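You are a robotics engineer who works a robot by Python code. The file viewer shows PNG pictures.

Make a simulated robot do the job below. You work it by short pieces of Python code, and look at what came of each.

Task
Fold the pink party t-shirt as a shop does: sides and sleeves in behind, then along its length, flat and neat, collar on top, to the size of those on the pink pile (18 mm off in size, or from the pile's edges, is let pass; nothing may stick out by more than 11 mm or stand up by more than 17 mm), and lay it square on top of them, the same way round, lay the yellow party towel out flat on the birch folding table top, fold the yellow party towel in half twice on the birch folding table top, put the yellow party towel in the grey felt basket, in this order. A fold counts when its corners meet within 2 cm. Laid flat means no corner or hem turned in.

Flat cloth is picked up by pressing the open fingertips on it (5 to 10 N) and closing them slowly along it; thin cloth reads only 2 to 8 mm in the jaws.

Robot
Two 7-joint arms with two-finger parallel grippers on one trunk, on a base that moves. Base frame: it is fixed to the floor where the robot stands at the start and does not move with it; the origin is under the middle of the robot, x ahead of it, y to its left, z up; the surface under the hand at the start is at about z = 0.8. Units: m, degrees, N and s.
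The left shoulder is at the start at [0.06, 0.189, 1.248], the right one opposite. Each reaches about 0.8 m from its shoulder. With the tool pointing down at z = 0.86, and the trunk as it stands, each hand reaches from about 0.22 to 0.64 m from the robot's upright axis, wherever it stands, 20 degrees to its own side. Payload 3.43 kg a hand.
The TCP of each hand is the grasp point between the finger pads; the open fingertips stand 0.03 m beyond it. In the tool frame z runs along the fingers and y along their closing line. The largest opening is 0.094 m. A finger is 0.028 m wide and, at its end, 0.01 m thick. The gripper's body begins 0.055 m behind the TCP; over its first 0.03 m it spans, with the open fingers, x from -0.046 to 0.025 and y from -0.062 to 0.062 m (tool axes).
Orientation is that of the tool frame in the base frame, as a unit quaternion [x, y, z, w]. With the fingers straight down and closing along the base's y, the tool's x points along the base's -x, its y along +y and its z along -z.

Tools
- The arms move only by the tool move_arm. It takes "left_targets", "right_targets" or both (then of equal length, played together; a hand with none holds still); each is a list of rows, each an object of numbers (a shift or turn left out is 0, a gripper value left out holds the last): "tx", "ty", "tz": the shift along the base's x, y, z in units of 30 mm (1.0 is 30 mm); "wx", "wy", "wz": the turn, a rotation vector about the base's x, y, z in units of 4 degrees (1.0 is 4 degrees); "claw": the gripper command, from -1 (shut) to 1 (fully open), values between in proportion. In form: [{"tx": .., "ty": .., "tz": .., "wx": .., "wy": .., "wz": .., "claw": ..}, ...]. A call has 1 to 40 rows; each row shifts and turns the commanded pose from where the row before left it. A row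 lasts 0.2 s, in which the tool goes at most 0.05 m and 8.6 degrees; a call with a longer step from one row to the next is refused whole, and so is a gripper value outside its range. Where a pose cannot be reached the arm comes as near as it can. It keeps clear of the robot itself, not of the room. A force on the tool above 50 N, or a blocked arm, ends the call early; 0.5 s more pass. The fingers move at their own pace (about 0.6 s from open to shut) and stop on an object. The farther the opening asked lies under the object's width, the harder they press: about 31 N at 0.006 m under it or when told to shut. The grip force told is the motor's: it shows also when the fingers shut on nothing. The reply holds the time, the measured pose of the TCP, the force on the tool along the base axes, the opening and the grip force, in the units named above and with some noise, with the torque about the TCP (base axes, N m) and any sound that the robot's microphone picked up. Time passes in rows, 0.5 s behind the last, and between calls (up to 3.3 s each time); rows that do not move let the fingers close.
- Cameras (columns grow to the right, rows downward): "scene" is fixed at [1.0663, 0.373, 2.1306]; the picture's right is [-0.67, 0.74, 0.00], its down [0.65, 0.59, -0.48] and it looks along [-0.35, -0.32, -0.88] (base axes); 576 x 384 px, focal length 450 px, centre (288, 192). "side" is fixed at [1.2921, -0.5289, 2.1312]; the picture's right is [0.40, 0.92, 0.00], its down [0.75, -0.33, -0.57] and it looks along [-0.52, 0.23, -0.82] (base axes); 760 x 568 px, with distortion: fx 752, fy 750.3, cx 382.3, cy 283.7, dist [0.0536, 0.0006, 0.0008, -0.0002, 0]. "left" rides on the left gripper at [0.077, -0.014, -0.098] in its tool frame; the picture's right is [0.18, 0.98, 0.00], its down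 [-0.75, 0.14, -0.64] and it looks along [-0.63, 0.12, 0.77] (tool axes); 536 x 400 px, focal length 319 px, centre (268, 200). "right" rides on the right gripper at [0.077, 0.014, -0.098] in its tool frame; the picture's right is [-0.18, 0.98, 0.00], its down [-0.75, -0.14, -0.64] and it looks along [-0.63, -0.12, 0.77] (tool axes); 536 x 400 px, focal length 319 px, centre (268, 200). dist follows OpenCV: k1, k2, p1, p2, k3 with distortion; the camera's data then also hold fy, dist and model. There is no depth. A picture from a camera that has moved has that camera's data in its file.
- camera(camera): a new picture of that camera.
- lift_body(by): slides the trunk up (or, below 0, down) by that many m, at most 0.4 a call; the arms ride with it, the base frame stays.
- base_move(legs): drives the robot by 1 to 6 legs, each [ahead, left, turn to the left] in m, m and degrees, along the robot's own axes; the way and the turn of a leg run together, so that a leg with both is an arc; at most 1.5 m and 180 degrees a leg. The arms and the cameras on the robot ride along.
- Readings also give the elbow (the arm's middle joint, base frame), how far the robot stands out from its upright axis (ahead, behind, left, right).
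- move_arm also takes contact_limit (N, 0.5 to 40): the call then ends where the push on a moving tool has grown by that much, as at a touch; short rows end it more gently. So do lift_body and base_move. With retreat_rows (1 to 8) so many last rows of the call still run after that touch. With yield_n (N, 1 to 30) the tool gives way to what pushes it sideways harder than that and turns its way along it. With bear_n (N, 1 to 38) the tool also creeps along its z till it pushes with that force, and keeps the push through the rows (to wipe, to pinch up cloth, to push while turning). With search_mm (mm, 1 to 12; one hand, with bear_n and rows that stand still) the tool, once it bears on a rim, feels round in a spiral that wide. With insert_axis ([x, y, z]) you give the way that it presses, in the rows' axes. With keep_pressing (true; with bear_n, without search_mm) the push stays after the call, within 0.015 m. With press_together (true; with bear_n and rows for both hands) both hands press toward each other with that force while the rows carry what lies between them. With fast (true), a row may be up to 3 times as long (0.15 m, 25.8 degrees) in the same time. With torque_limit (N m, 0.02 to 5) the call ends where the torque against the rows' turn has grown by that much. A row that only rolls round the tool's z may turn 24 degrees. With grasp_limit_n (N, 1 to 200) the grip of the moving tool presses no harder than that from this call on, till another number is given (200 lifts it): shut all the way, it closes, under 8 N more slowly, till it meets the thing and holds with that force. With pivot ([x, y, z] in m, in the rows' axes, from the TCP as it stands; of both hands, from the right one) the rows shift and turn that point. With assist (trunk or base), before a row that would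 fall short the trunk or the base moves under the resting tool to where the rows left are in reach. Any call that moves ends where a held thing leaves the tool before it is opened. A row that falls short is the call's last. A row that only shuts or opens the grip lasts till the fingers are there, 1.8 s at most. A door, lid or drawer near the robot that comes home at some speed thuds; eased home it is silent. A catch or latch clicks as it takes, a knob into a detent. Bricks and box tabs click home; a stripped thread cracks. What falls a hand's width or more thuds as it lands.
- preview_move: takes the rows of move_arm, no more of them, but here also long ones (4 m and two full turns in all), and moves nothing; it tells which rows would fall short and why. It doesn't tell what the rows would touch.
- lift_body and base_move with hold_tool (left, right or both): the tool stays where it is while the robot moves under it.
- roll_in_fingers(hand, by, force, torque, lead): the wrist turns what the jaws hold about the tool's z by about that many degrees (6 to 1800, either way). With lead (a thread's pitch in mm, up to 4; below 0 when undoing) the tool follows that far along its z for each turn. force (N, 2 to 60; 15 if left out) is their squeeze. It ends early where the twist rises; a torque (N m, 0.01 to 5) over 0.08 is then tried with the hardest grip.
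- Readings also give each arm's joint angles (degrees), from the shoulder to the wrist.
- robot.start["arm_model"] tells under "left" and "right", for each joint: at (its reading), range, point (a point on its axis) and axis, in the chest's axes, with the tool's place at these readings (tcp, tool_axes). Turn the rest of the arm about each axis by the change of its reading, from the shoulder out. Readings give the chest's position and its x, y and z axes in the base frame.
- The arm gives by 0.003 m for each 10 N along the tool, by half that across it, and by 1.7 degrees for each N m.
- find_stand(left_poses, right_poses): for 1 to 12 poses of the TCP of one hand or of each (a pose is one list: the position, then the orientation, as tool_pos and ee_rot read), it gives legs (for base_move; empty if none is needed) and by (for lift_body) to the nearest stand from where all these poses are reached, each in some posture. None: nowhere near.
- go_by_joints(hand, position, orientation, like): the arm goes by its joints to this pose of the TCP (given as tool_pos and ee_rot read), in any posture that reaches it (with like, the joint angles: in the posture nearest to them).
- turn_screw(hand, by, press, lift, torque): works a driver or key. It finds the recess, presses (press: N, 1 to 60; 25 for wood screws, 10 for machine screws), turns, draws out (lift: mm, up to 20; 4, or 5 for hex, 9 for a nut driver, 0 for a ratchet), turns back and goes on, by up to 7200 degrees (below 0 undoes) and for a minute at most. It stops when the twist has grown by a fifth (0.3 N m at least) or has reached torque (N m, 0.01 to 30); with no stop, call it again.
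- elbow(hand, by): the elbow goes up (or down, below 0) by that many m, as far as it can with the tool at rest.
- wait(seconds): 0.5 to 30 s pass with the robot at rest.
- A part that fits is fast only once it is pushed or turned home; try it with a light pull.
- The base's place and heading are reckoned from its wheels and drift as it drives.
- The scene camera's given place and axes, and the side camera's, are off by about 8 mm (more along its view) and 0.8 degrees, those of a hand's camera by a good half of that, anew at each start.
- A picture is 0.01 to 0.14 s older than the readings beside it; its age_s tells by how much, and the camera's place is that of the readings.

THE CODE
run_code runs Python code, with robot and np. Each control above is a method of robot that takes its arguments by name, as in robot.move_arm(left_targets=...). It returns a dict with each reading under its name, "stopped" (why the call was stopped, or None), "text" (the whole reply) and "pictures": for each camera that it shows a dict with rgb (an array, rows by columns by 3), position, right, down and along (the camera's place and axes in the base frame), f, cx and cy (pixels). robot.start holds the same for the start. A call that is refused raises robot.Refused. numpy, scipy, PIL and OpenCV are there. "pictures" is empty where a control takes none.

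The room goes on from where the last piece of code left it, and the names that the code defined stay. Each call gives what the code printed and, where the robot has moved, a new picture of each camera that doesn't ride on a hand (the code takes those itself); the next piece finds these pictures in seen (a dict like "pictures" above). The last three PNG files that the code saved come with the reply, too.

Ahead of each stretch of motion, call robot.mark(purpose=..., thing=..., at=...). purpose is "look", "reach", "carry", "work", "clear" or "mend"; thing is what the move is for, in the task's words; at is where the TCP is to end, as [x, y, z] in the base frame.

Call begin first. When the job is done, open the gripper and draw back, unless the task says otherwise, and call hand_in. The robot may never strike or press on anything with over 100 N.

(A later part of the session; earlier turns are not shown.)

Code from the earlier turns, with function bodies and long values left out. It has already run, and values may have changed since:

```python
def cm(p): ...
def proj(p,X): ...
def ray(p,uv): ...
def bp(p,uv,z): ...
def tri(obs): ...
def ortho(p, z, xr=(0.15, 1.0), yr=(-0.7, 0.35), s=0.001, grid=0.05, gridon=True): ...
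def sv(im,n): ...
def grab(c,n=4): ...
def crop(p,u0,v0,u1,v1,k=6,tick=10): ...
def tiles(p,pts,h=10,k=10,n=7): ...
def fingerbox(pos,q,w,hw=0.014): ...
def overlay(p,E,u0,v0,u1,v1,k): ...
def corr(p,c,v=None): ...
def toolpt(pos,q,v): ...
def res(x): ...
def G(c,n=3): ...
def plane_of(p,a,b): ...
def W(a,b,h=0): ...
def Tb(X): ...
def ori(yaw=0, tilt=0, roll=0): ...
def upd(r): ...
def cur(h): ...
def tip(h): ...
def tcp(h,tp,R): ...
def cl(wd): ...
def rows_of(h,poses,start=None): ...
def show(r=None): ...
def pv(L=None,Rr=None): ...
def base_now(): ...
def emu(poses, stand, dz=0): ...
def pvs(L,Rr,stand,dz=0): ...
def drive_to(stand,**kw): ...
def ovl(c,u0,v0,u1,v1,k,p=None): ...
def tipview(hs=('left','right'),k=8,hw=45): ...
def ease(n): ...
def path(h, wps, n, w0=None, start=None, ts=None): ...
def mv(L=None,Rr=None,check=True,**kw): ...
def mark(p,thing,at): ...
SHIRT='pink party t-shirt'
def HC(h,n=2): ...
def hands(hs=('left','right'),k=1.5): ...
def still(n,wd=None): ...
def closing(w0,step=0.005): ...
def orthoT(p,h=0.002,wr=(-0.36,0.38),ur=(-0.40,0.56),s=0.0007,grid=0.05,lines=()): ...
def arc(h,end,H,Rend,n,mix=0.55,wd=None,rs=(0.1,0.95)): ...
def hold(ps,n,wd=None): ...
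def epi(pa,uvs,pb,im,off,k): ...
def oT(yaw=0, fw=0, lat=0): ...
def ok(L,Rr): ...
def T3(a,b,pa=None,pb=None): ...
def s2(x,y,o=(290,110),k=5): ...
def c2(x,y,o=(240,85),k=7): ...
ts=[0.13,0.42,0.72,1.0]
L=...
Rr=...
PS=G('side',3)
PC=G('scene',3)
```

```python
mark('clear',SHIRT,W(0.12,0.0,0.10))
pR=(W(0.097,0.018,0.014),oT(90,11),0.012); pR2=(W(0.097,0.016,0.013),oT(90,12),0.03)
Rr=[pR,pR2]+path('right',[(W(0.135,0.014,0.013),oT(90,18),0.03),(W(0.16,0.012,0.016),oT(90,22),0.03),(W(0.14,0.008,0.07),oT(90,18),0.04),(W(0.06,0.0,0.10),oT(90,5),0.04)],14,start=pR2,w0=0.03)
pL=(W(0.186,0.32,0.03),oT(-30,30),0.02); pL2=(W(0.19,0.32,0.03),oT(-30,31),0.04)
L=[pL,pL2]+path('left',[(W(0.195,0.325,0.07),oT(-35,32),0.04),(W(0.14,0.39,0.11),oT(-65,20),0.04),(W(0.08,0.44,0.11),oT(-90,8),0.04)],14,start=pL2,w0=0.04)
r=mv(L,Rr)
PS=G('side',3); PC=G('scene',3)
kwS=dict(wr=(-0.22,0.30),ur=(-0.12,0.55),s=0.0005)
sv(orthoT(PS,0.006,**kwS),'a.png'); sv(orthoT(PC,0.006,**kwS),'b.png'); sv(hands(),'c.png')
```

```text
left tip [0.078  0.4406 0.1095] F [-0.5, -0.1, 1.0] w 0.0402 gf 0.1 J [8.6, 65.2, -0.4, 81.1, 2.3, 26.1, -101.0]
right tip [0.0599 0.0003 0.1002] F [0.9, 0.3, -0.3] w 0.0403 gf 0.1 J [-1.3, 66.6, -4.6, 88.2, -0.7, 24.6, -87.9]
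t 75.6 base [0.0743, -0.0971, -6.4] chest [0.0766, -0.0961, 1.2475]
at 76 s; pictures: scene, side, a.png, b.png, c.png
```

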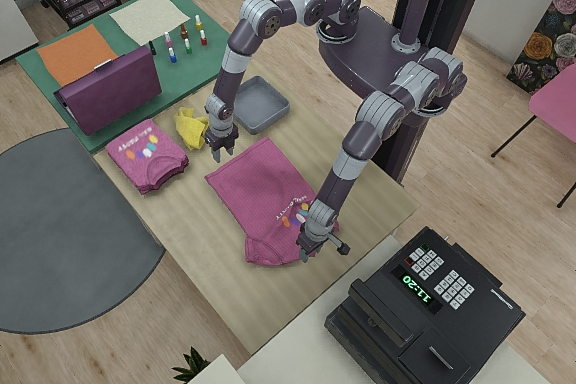

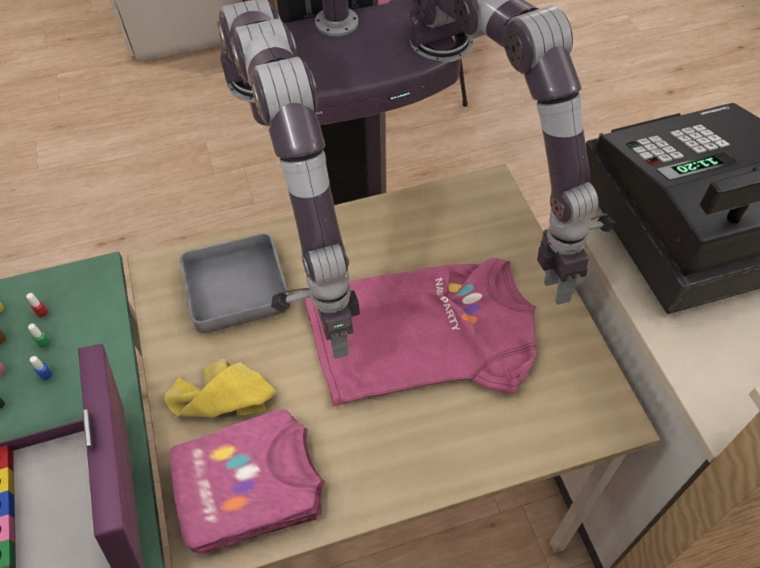

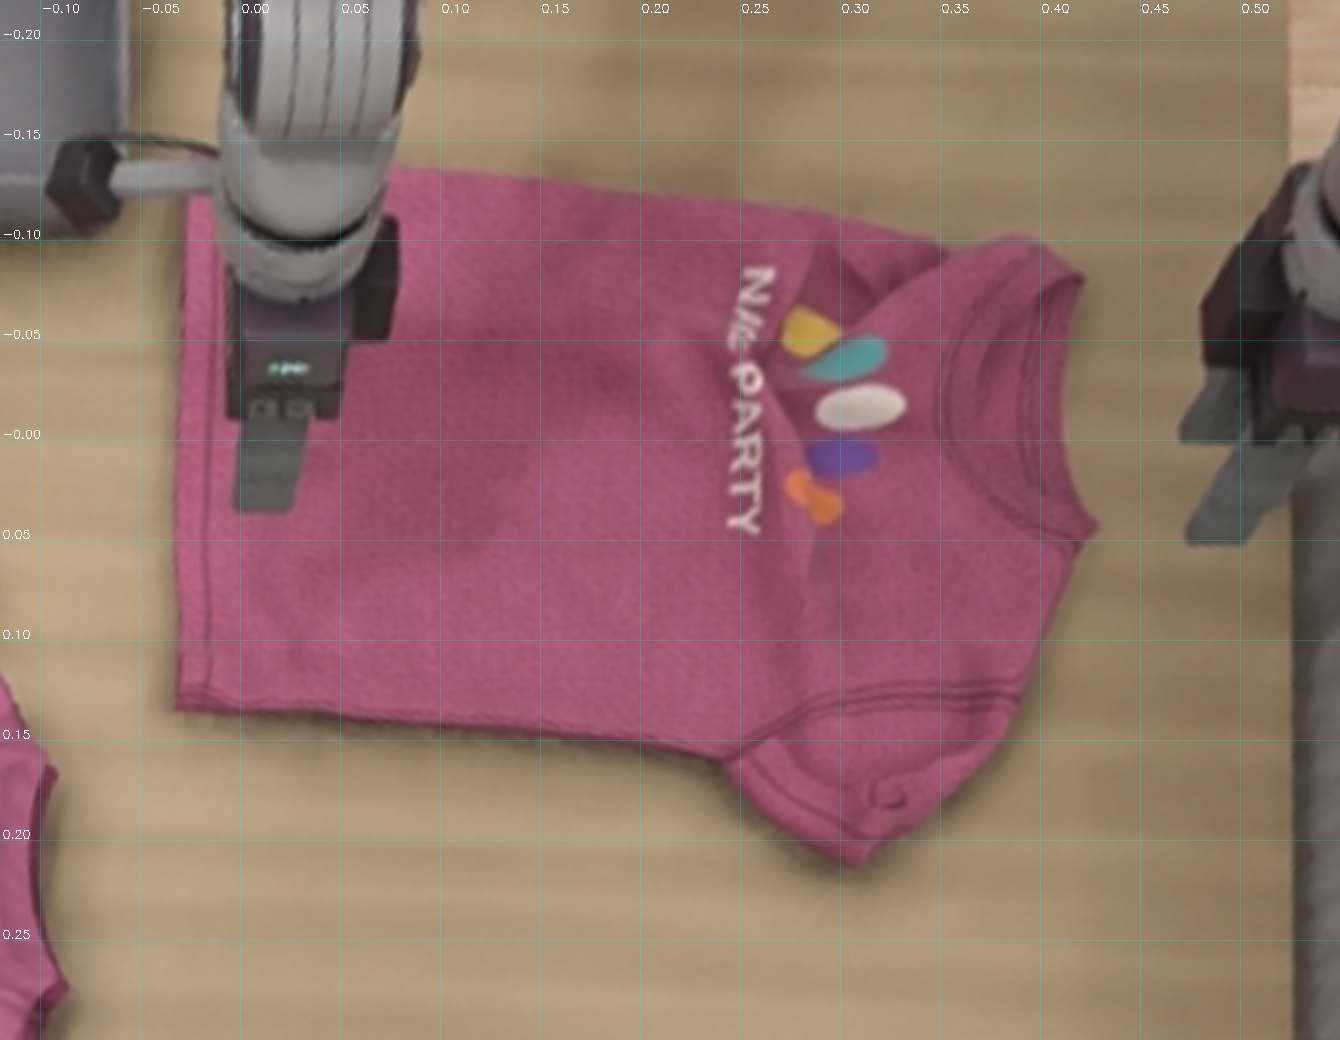

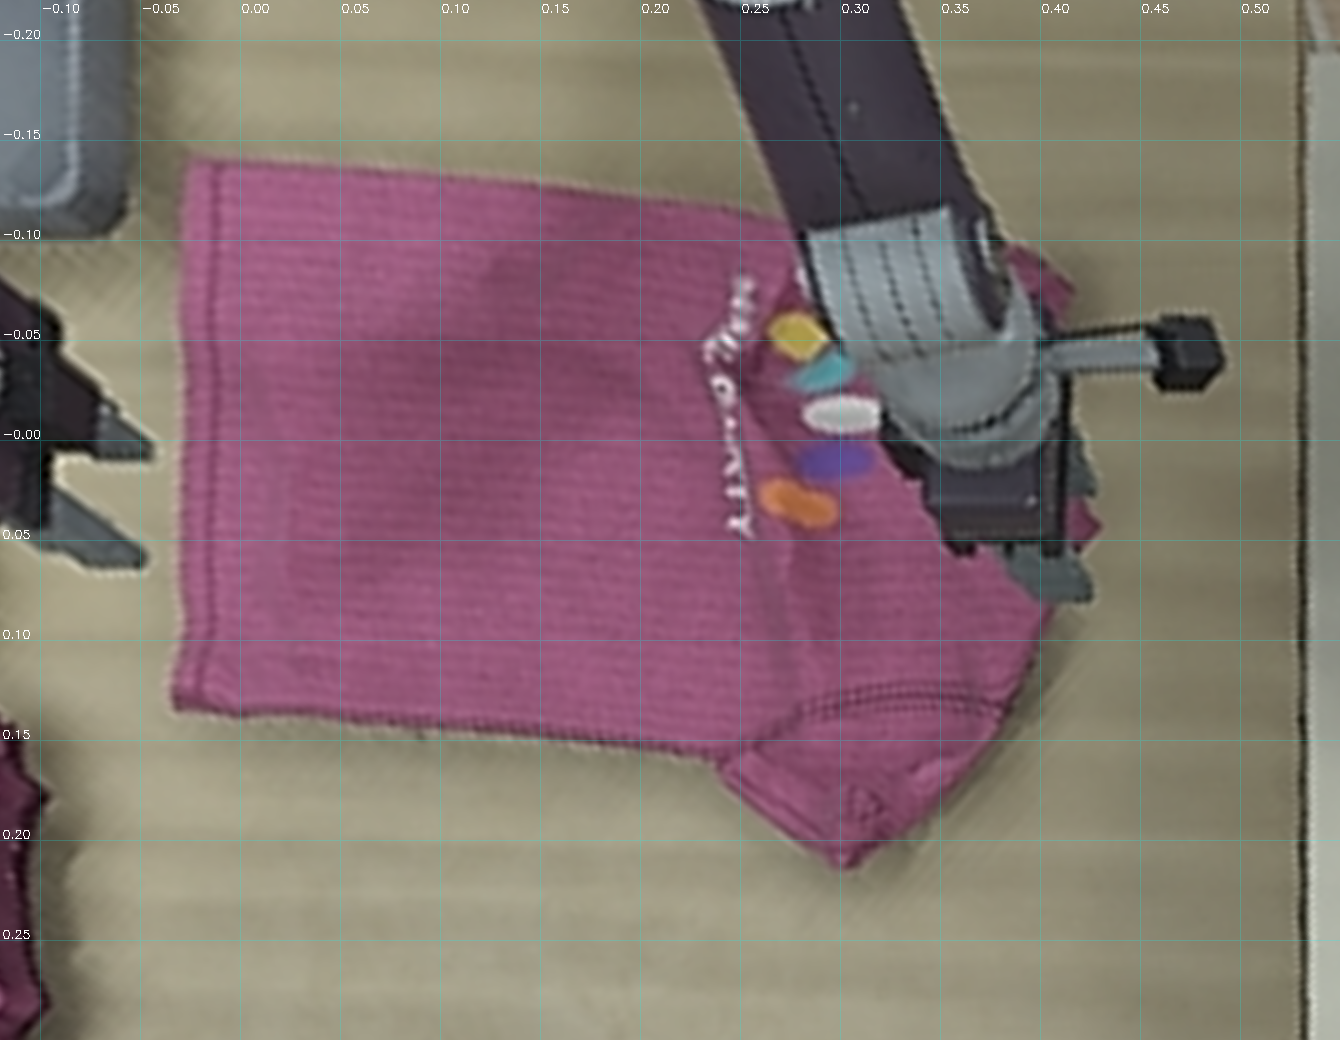

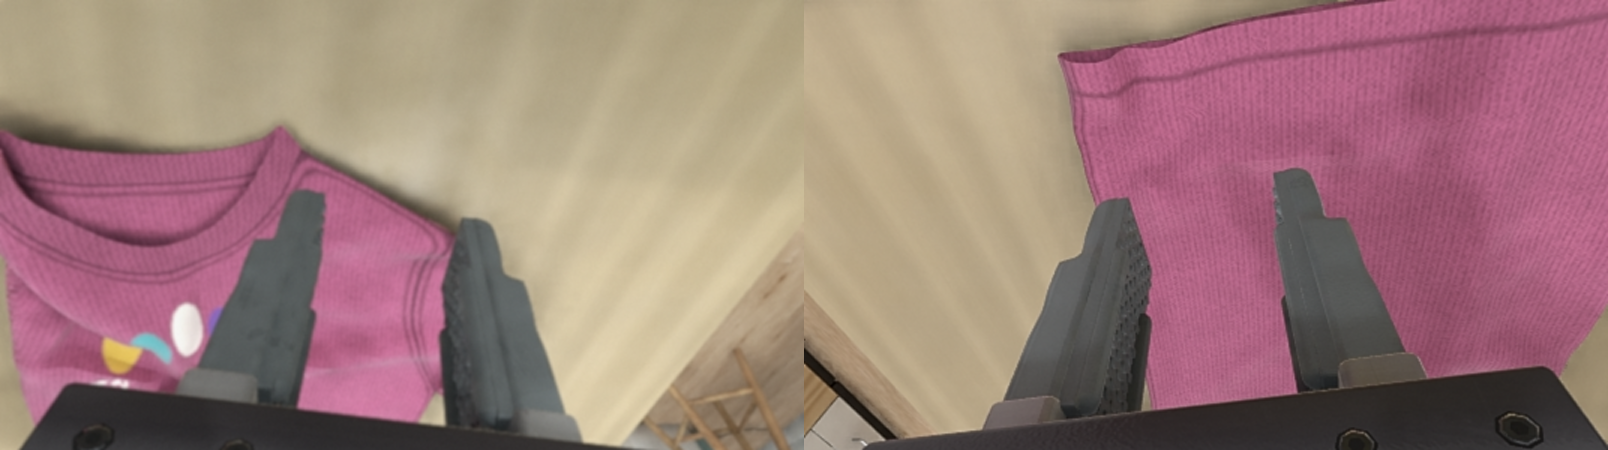

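```python
HL=HC('left'); HR=HC('right')
def pix(p,a,b,h=0.006): return proj(p,W(a,b,h))[0]
print('collar',T3(pix(PS,0.0435,0.429),(280/1.5,127/1.5),PS,HL))
print('collar2',T3(pix(PS,-0.081,0.422),(2/1.5,130/1.5),PS,HL))
print('shoulder',T3(pix(PS,0.127,0.390),(452/1.5,235/1.5),PS,HL),T3(pix(PS,0.127,0.390),pix(PC,0.133,0.383)))
print('pit',T3(pix(PS,0.161,0.241),pix(PC,0.161,0.238)))
print('hem',T3(pix(PS,0.136,-0.033),((1059-804)/1.5,54/1.5),PS,HR))
sv(np.hstack([orthoT(HL,0.008,wr=(-0.12,0.2),ur=(0.25,0.48),s=0.0003,grid=0.02),orthoT(HR,0.004,wr=(-0.12,0.2),ur=(-0.08,0.15),s=0.0003,grid=0.02)]),'a.png')
```

```text
collar (array([0.041, 0.432, 0.   ]), 0.0004)
collar2 (array([-0.076,  0.419,  0.012]), 0.001)
shoulder (array([0.134, 0.387, 0.017]), 0.0025) (array([0.134, 0.386, 0.018]), 0.0015)
pit (array([0.162, 0.24 , 0.01 ]), 0.0005)
hem (array([ 0.13 , -0.033, -0.007]), 0.0003)
at 76 s; pictures: a.png
```

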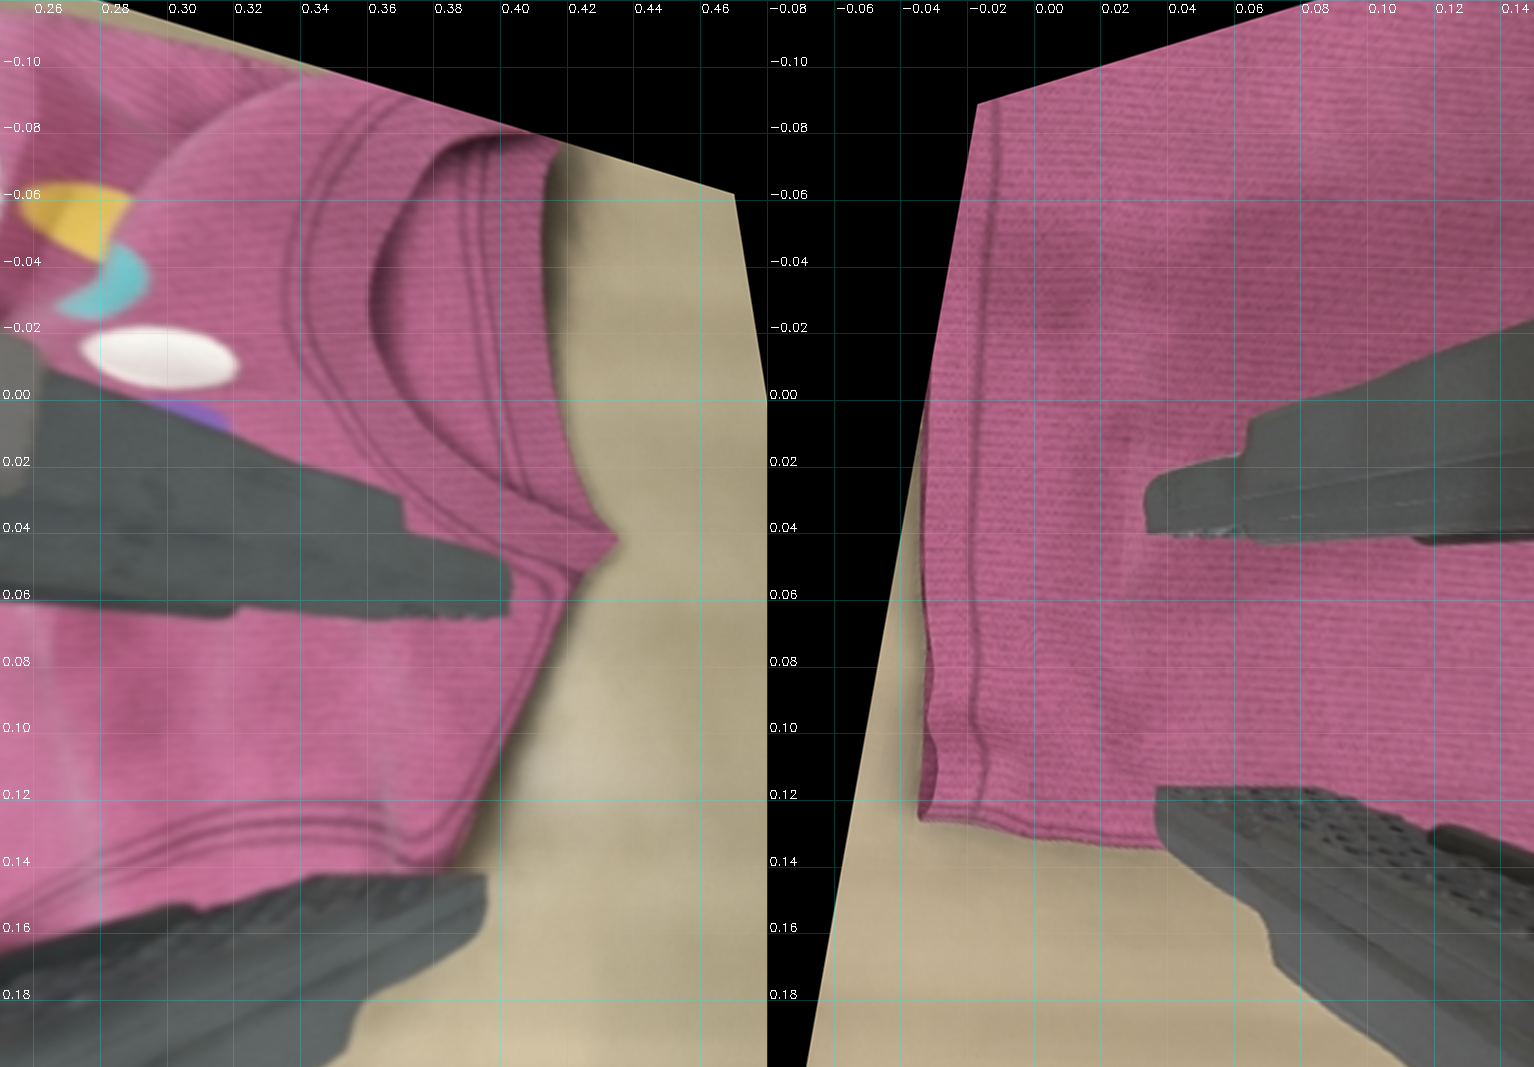

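```python
gL=(0.082,0.394); gR=(0.052,0.004)
mark('reach',SHIRT,W(*gL))
L=path('left',[(W(*gL,0.04),oT(-90,1),0.04),(W(*gL,0.005),oT(-90,0),0.04)],9)
Rr=path('right',[(W(*gR,0.04),oT(90,0),0.04),(W(*gR,0.003),oT(90,0),0.04)],9)
r=mv(L,Rr)
sv(hands(),'a.png')
```

```text
left tip [0.0825 0.3936 0.0055] F [-0.7, 0.3, 1.6] w 0.0402 gf 0.3 J [2.9, 87.5, -3.1, 57.7, 0.1, 37.6, -92.9]
right tip [0.0523 0.0034 0.0021] F [1.1, 0.6, 0.1] w 0.0403 gf 0.1 J [-1.5, 83.3, -3.9, 72.0, 0.4, 28.4, -88.8]
t 77.9 base [0.0743, -0.0971, -6.4] chest [0.0768, -0.0963, 1.2475]
at 78 s; pictures: scene, side, a.png
```

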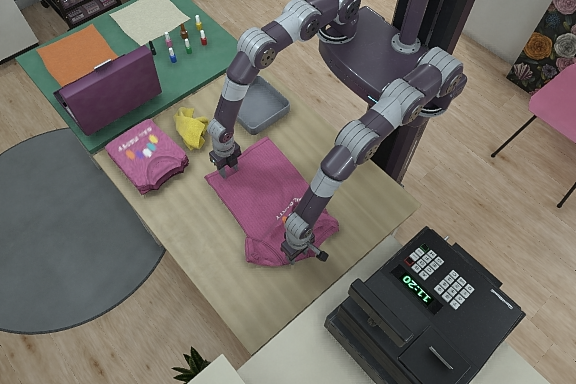

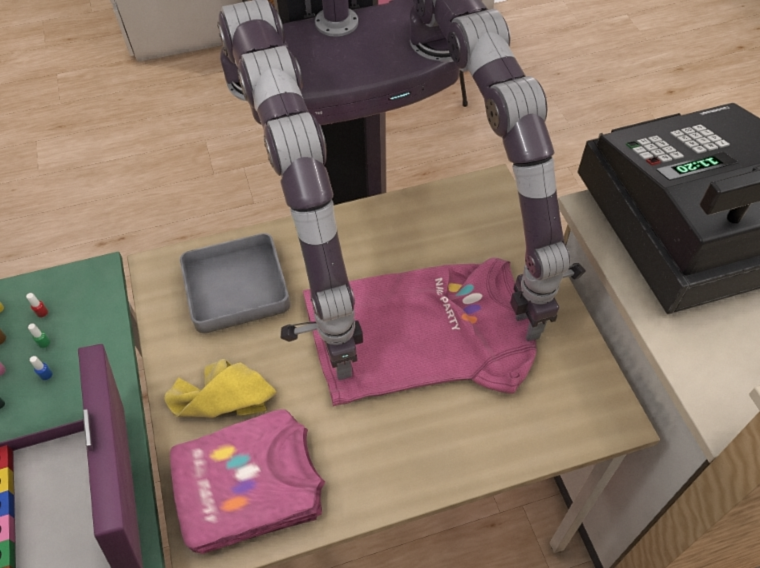

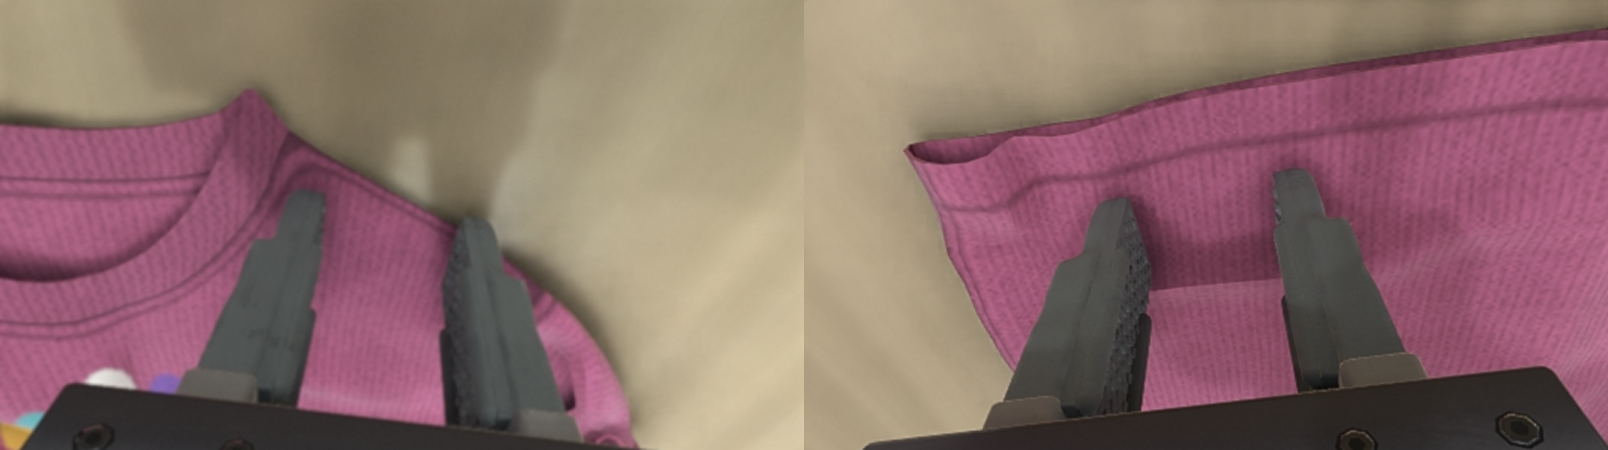

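```python
def closing(w0,step=0.007):
    ws=list(np.arange(w0-step,0.0115,-step))+[0.0]
    return [dict(tx=0.0,claw=cl(a)) for a in ws]
rows=still(5)+closing(0.04)+still(1)
r=upd(robot.move_arm(left_targets=rows,right_targets=rows,bear_n=7)); show(r)
sv(hands(),'a.png'); sv(orthoT(G('side'),0.006,**kwS),'b.png')
```

```text
left tip [0.0818 0.3935 0.0046] F [-1.0, 0.0, 8.1] w 0.0039 gf 10.3 J [2.9, 88.1, -3.2, 56.6, 0.2, 38.3, -92.9]
right tip [ 0.053   0.0038 -0.003 ] F [1.2, 0.7, 6.1] w 0.0042 gf 8.2 J [-1.5, 84.7, -4.1, 70.2, 0.2, 29.2, -88.6]
t 86.0 base [0.0743, -0.0971, -6.4] chest [0.0751, -0.0961, 1.2478]
at 86 s; pictures: scene, side, a.png, b.png
```

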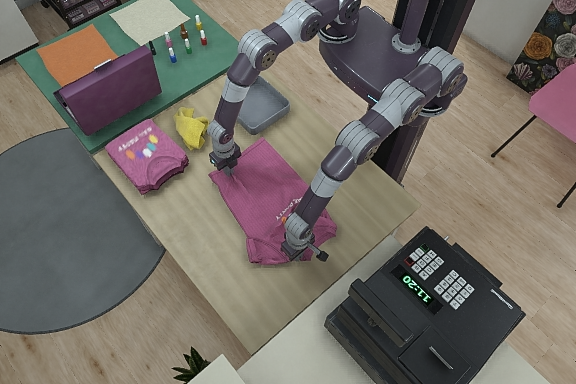

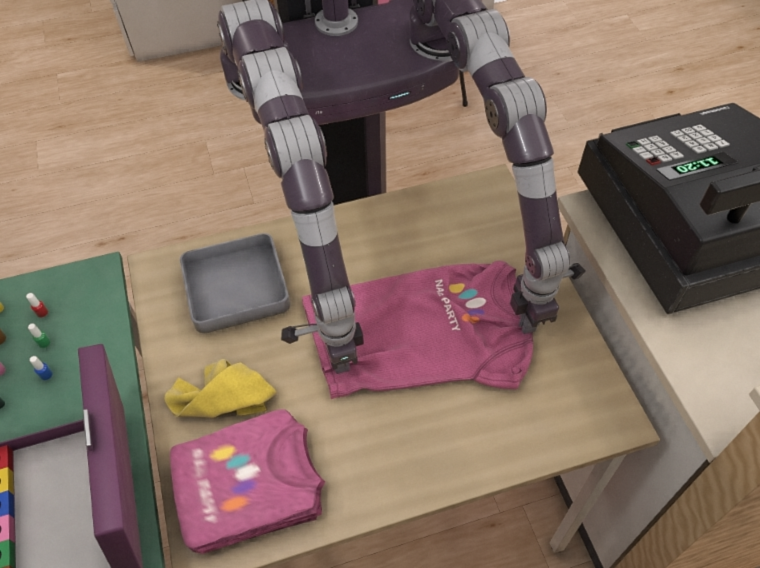

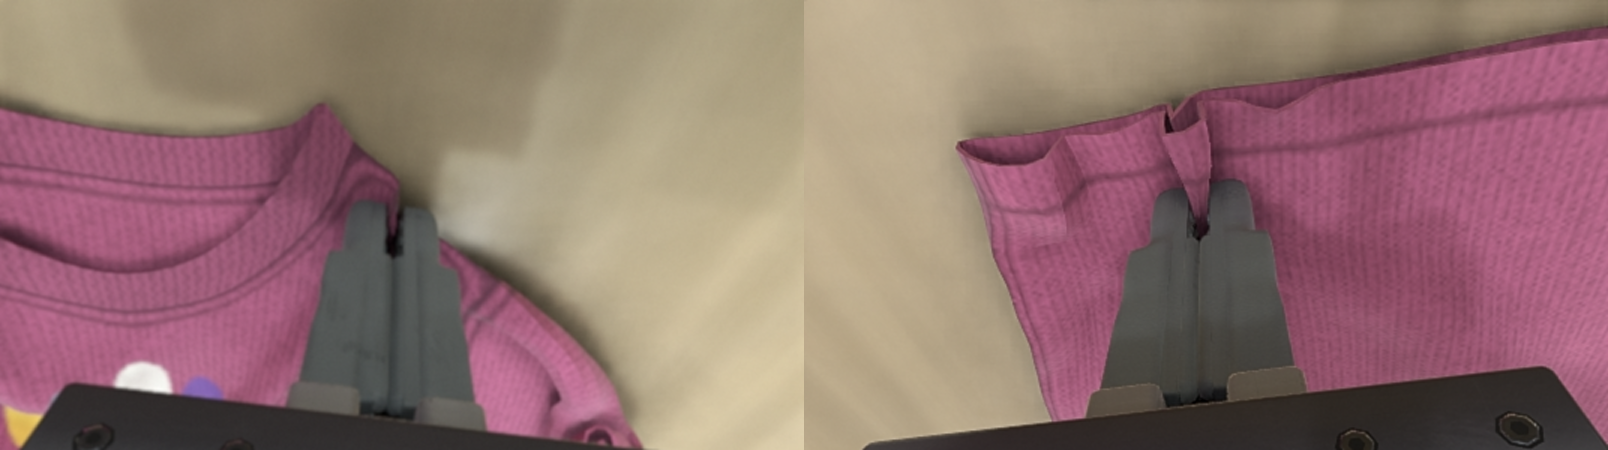

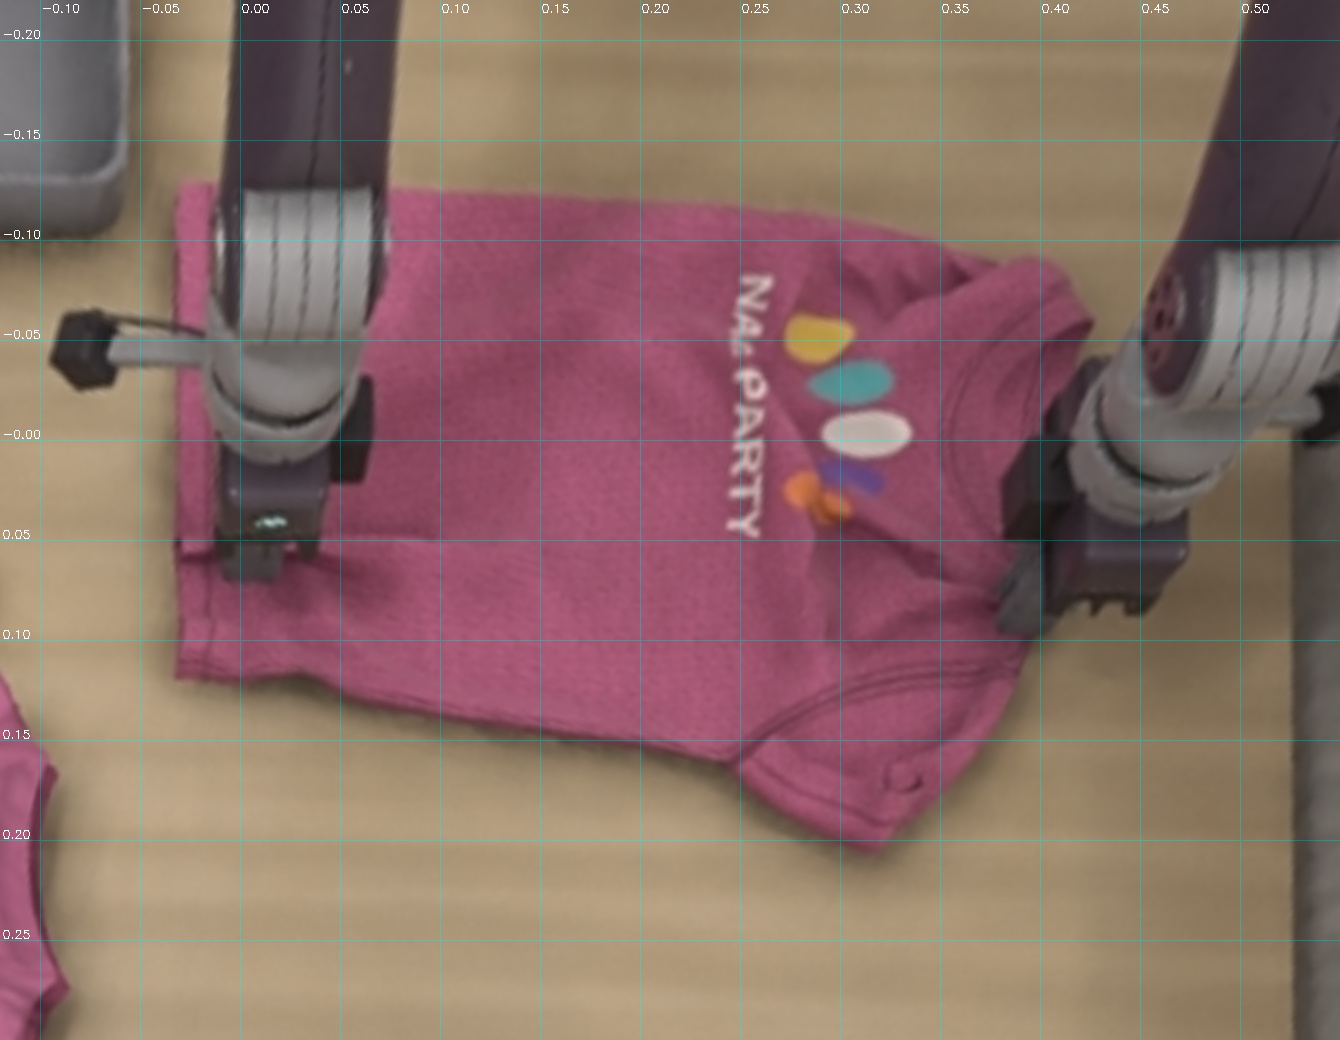

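```python
mark('work',SHIRT,W(0.05,0.444,0.385))
ts=[0.25,0.6,1.0]
L=path('left',[(W(0.055,0.425,0.09),oT(-90,3),0.0),(W(0.04,0.44,0.23),oT(-90,14),0.0),(W(0.05,0.444,0.385),oT(-90,33),0.0)],20,ts=ts,w0=0.0)
Rr=path('right',[(W(0.045,0.012,0.085),oT(90,3),0.0),(W(0.04,0.024,0.225),oT(90,14),0.0),(W(0.05,0.027,0.379),oT(90,33),0.0)],20,ts=ts,w0=0.0)
r=mv(L,Rr)
PS=G('side',3); PC=G('scene',3)
sv(crop(PS,270,130,620,420,4,0),'a.png'); sv(crop(PC,180,70,400,290,5,0),'b.png'); sv(hands(),'c.png')
```

```text
left tip [0.0506 0.4442 0.3827] F [-0.3, 0.4, 0.6] w 0.0038 gf 9.8 J [12.3, 17.3, 3.9, 110.0, 22.9, 17.6, -122.6]
right tip [0.0488 0.0274 0.3755] F [0.2, 0.2, -0.2] w 0.0041 gf 8.0 J [-6.0, 19.6, -2.6, 117.4, -14.4, 12.8, -70.9]
t 90.6 base [0.0743, -0.0971, -6.4] chest [0.0753, -0.0959, 1.2477]
at 91 s; pictures: scene, side, a.png, b.png, c.png
```

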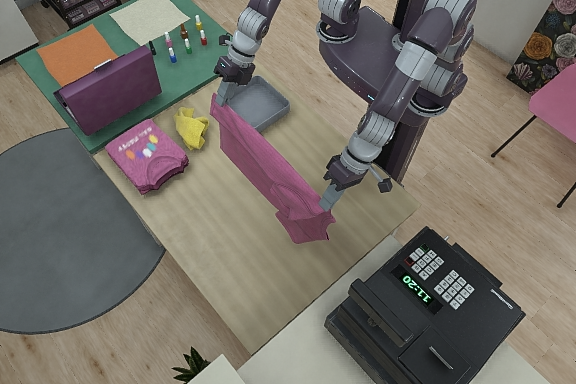

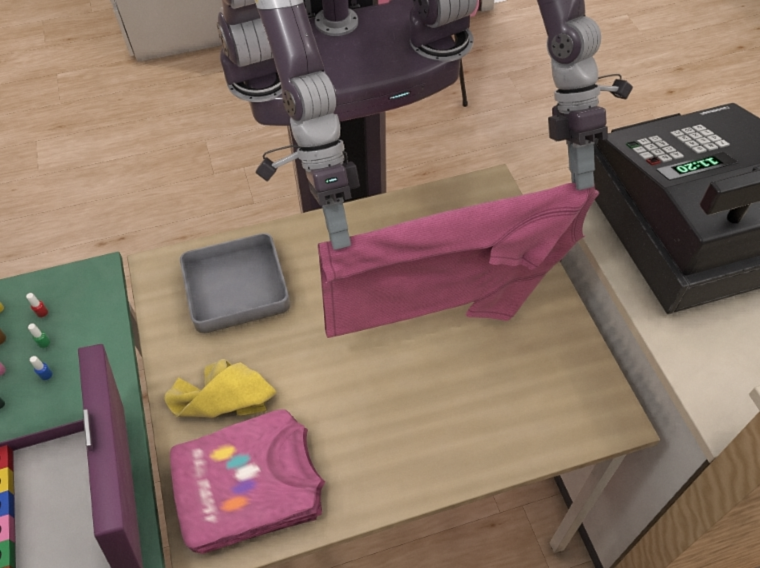

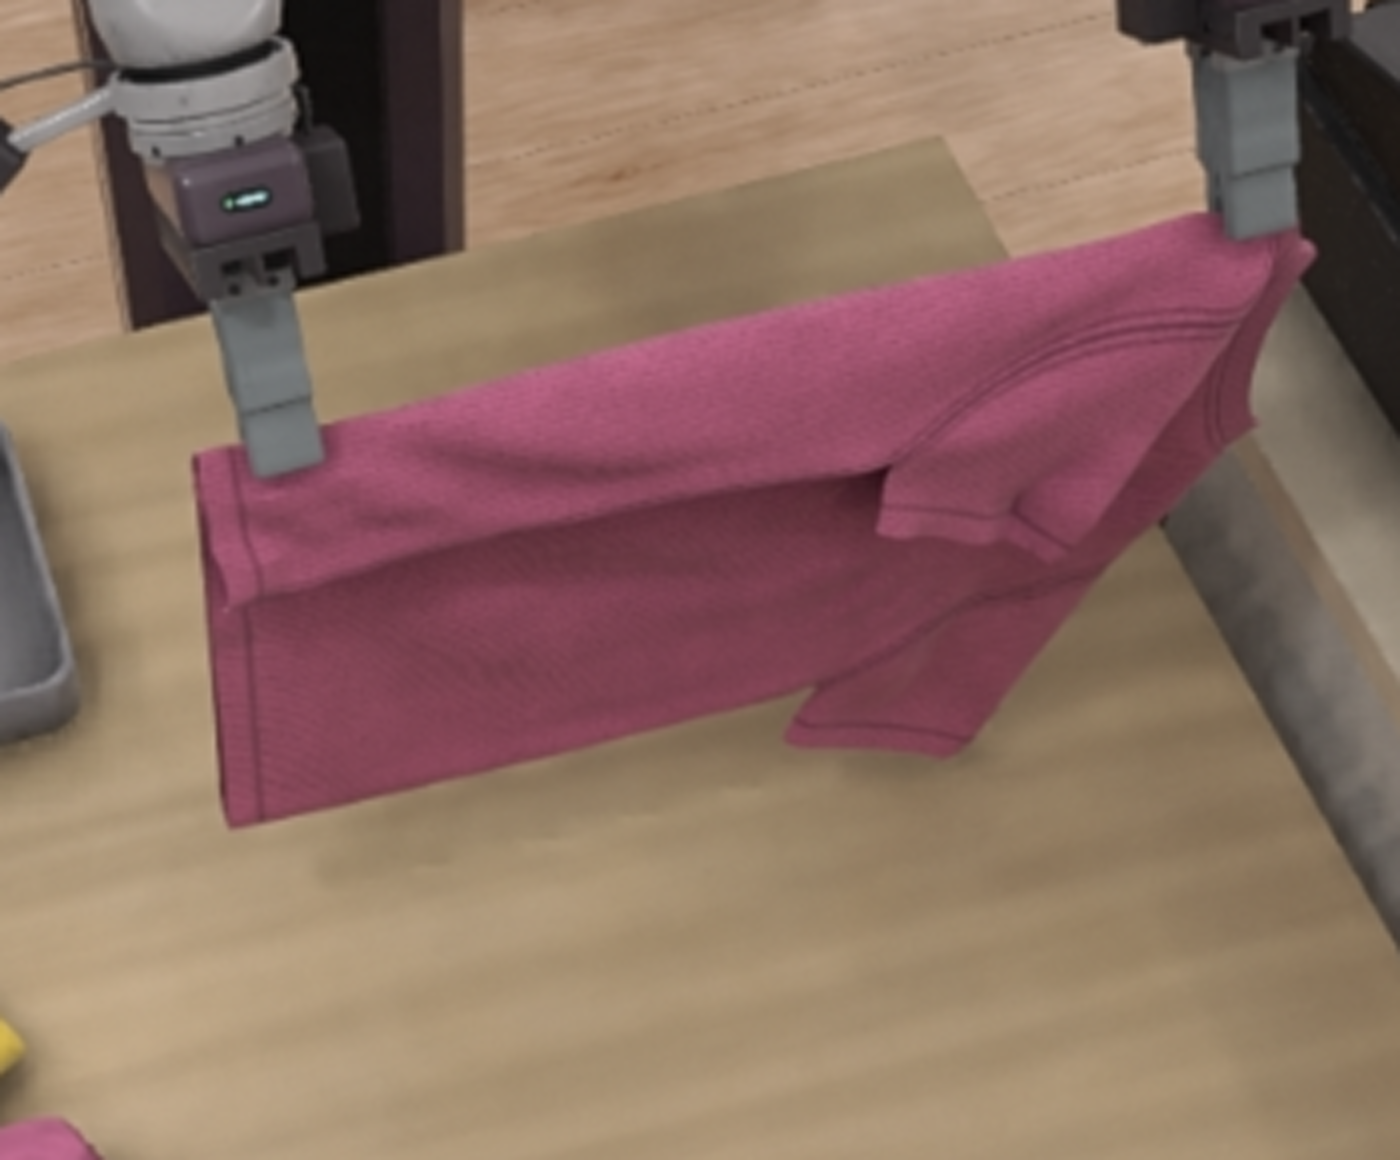

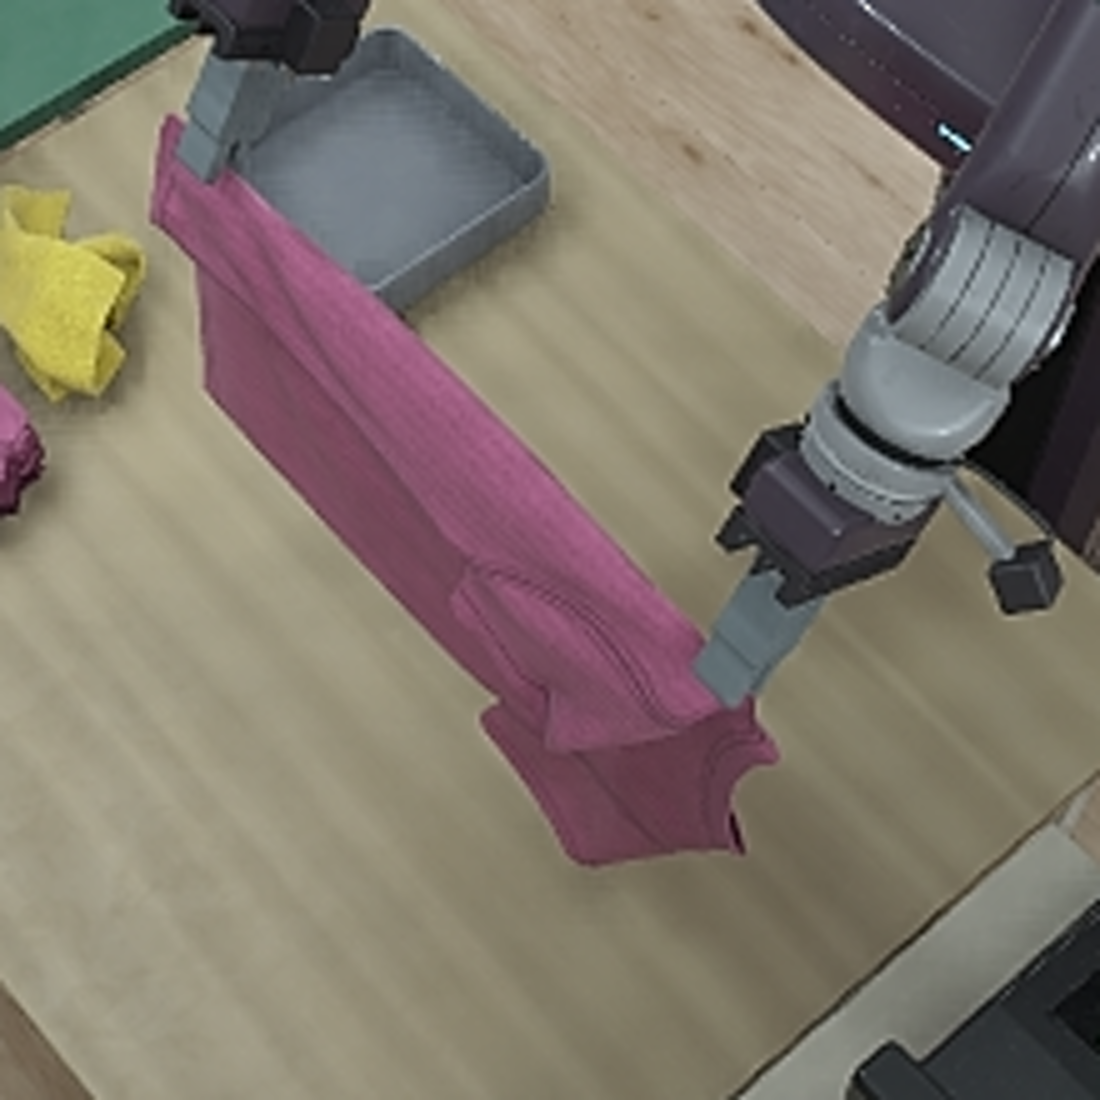

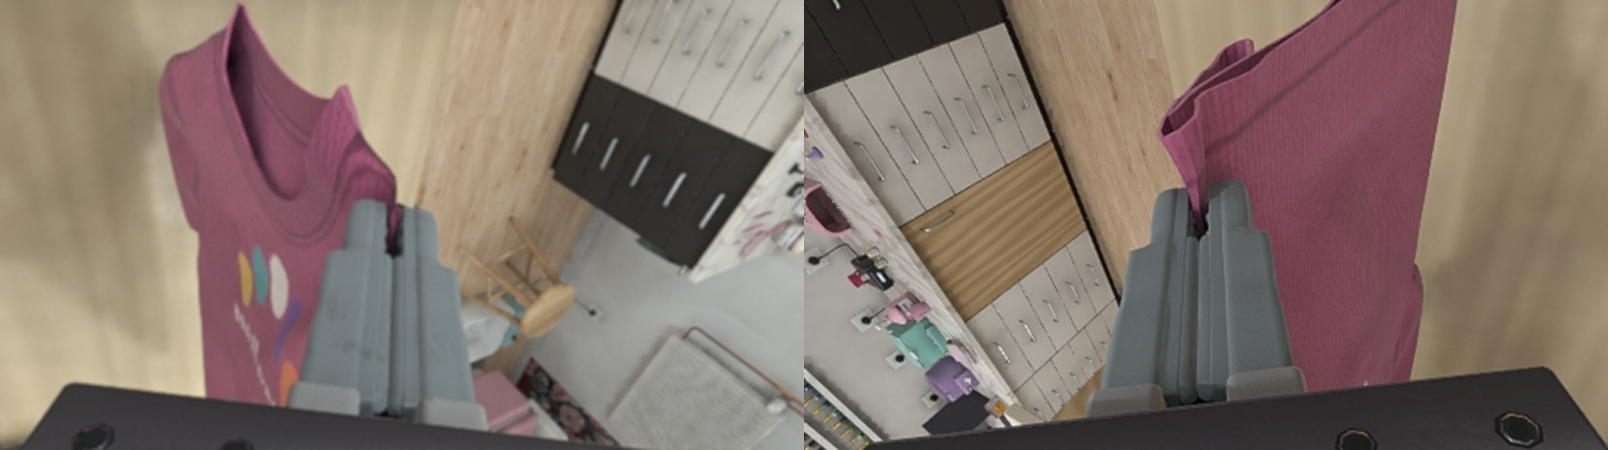

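```python
o1=dict(o=(270,130),k=4); o2=dict(o=(180,70),k=5)
for n,a,b in [('hem bottom',(229,829),(205,386)),('hem flap',(228,608),(152,216)),('hem ridge',(195,455),(168,114)),('pit bottom',(818,686),(500,702)),('sl lo',(784,741),(480,716)),('sl tip',(958,754),(585,867)),('col top',(1316,252),(779,759)),('col bottom',(1257,427),(742,856)),('pit flap',(890,466),(475,558)),('flap sl lo',(877,531),(452,600)),('flap tip',(1058,561),(549,749)),('sh bottom',(1090,577),(660,852))]:
    print(n,T3(s2(*a,**o1),c2(*b,**o2)))
```

```text
hem bottom (array([ 0.056, -0.015,  0.131]), 0.001)
hem flap (array([ 0.071, -0.005,  0.326]), 0.0006)
hem ridge (array([ 0.046, -0.006,  0.395]), 0.0011)
pit bottom (array([0.054, 0.277, 0.113]), 0.0005)
sl lo (array([0.058, 0.262, 0.076]), 0.0003)
sl tip (array([0.057, 0.362, 0.014]), 0.0)
col top (array([0.049, 0.482, 0.351]), 0.0014)
col bottom (array([0.056, 0.478, 0.238]), 0.0001)
pit flap (array([0.074, 0.282, 0.312]), 0.002)
flap sl lo (array([0.086, 0.277, 0.279]), 0.0007)
flap tip (array([0.093, 0.364, 0.233]), 0.0021)
sh bottom (array([0.051, 0.418, 0.135]), 0.0027)
at 91 s; pictures: none, as the robot has not moved
```

```python
mark('work',SHIRT,W(-0.152,0.444,0.19))
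ts=[0.17,0.58,1.0]
L=path('left',[(W(0.01,0.445,0.354),oT(-90,24),None),(W(-0.072,0.446,0.272),oT(-90,8),None),(W(-0.152,0.446,0.19),oT(-90,-5),None)],18,ts=ts)
Rr=path('right',[(W(0.01,0.027,0.344),oT(90,24),None),(W(-0.072,0.027,0.261),oT(90,8),None),(W(-0.152,0.027,0.18),oT(90,-5),None)],18,ts=ts)
r=mv(L,Rr)
PS=G('side',3); PC=G('scene',3)
sv(orthoT(PS,0.003,wr=(-0.34,0.12),ur=(-0.08,0.58),s=0.0005),'a.png'); sv(crop(PC,220,90,400,270,6,0),'b.png'); sv(hands(),'c.png')
```

```text
left tip [-0.1521  0.4454  0.1895] F [-0.5, -0.2, 0.8] w 0.0036 gf 9.8 J [14.6, 28.2, 16.4, 121.4, -3.8, 18.6, -101.0]
right tip [-0.1521  0.0264  0.1806] F [1.1, 0.5, -0.5] w 0.0041 gf 7.9 J [-7.0, 32.6, 10.5, 127.3, 2.0, 14.4, -84.8]
t 95.4 base [0.0743, -0.0971, -6.4] chest [0.0753, -0.0958, 1.2521]
at 97 s; pictures: scene, side, a.png, b.png, c.png
```

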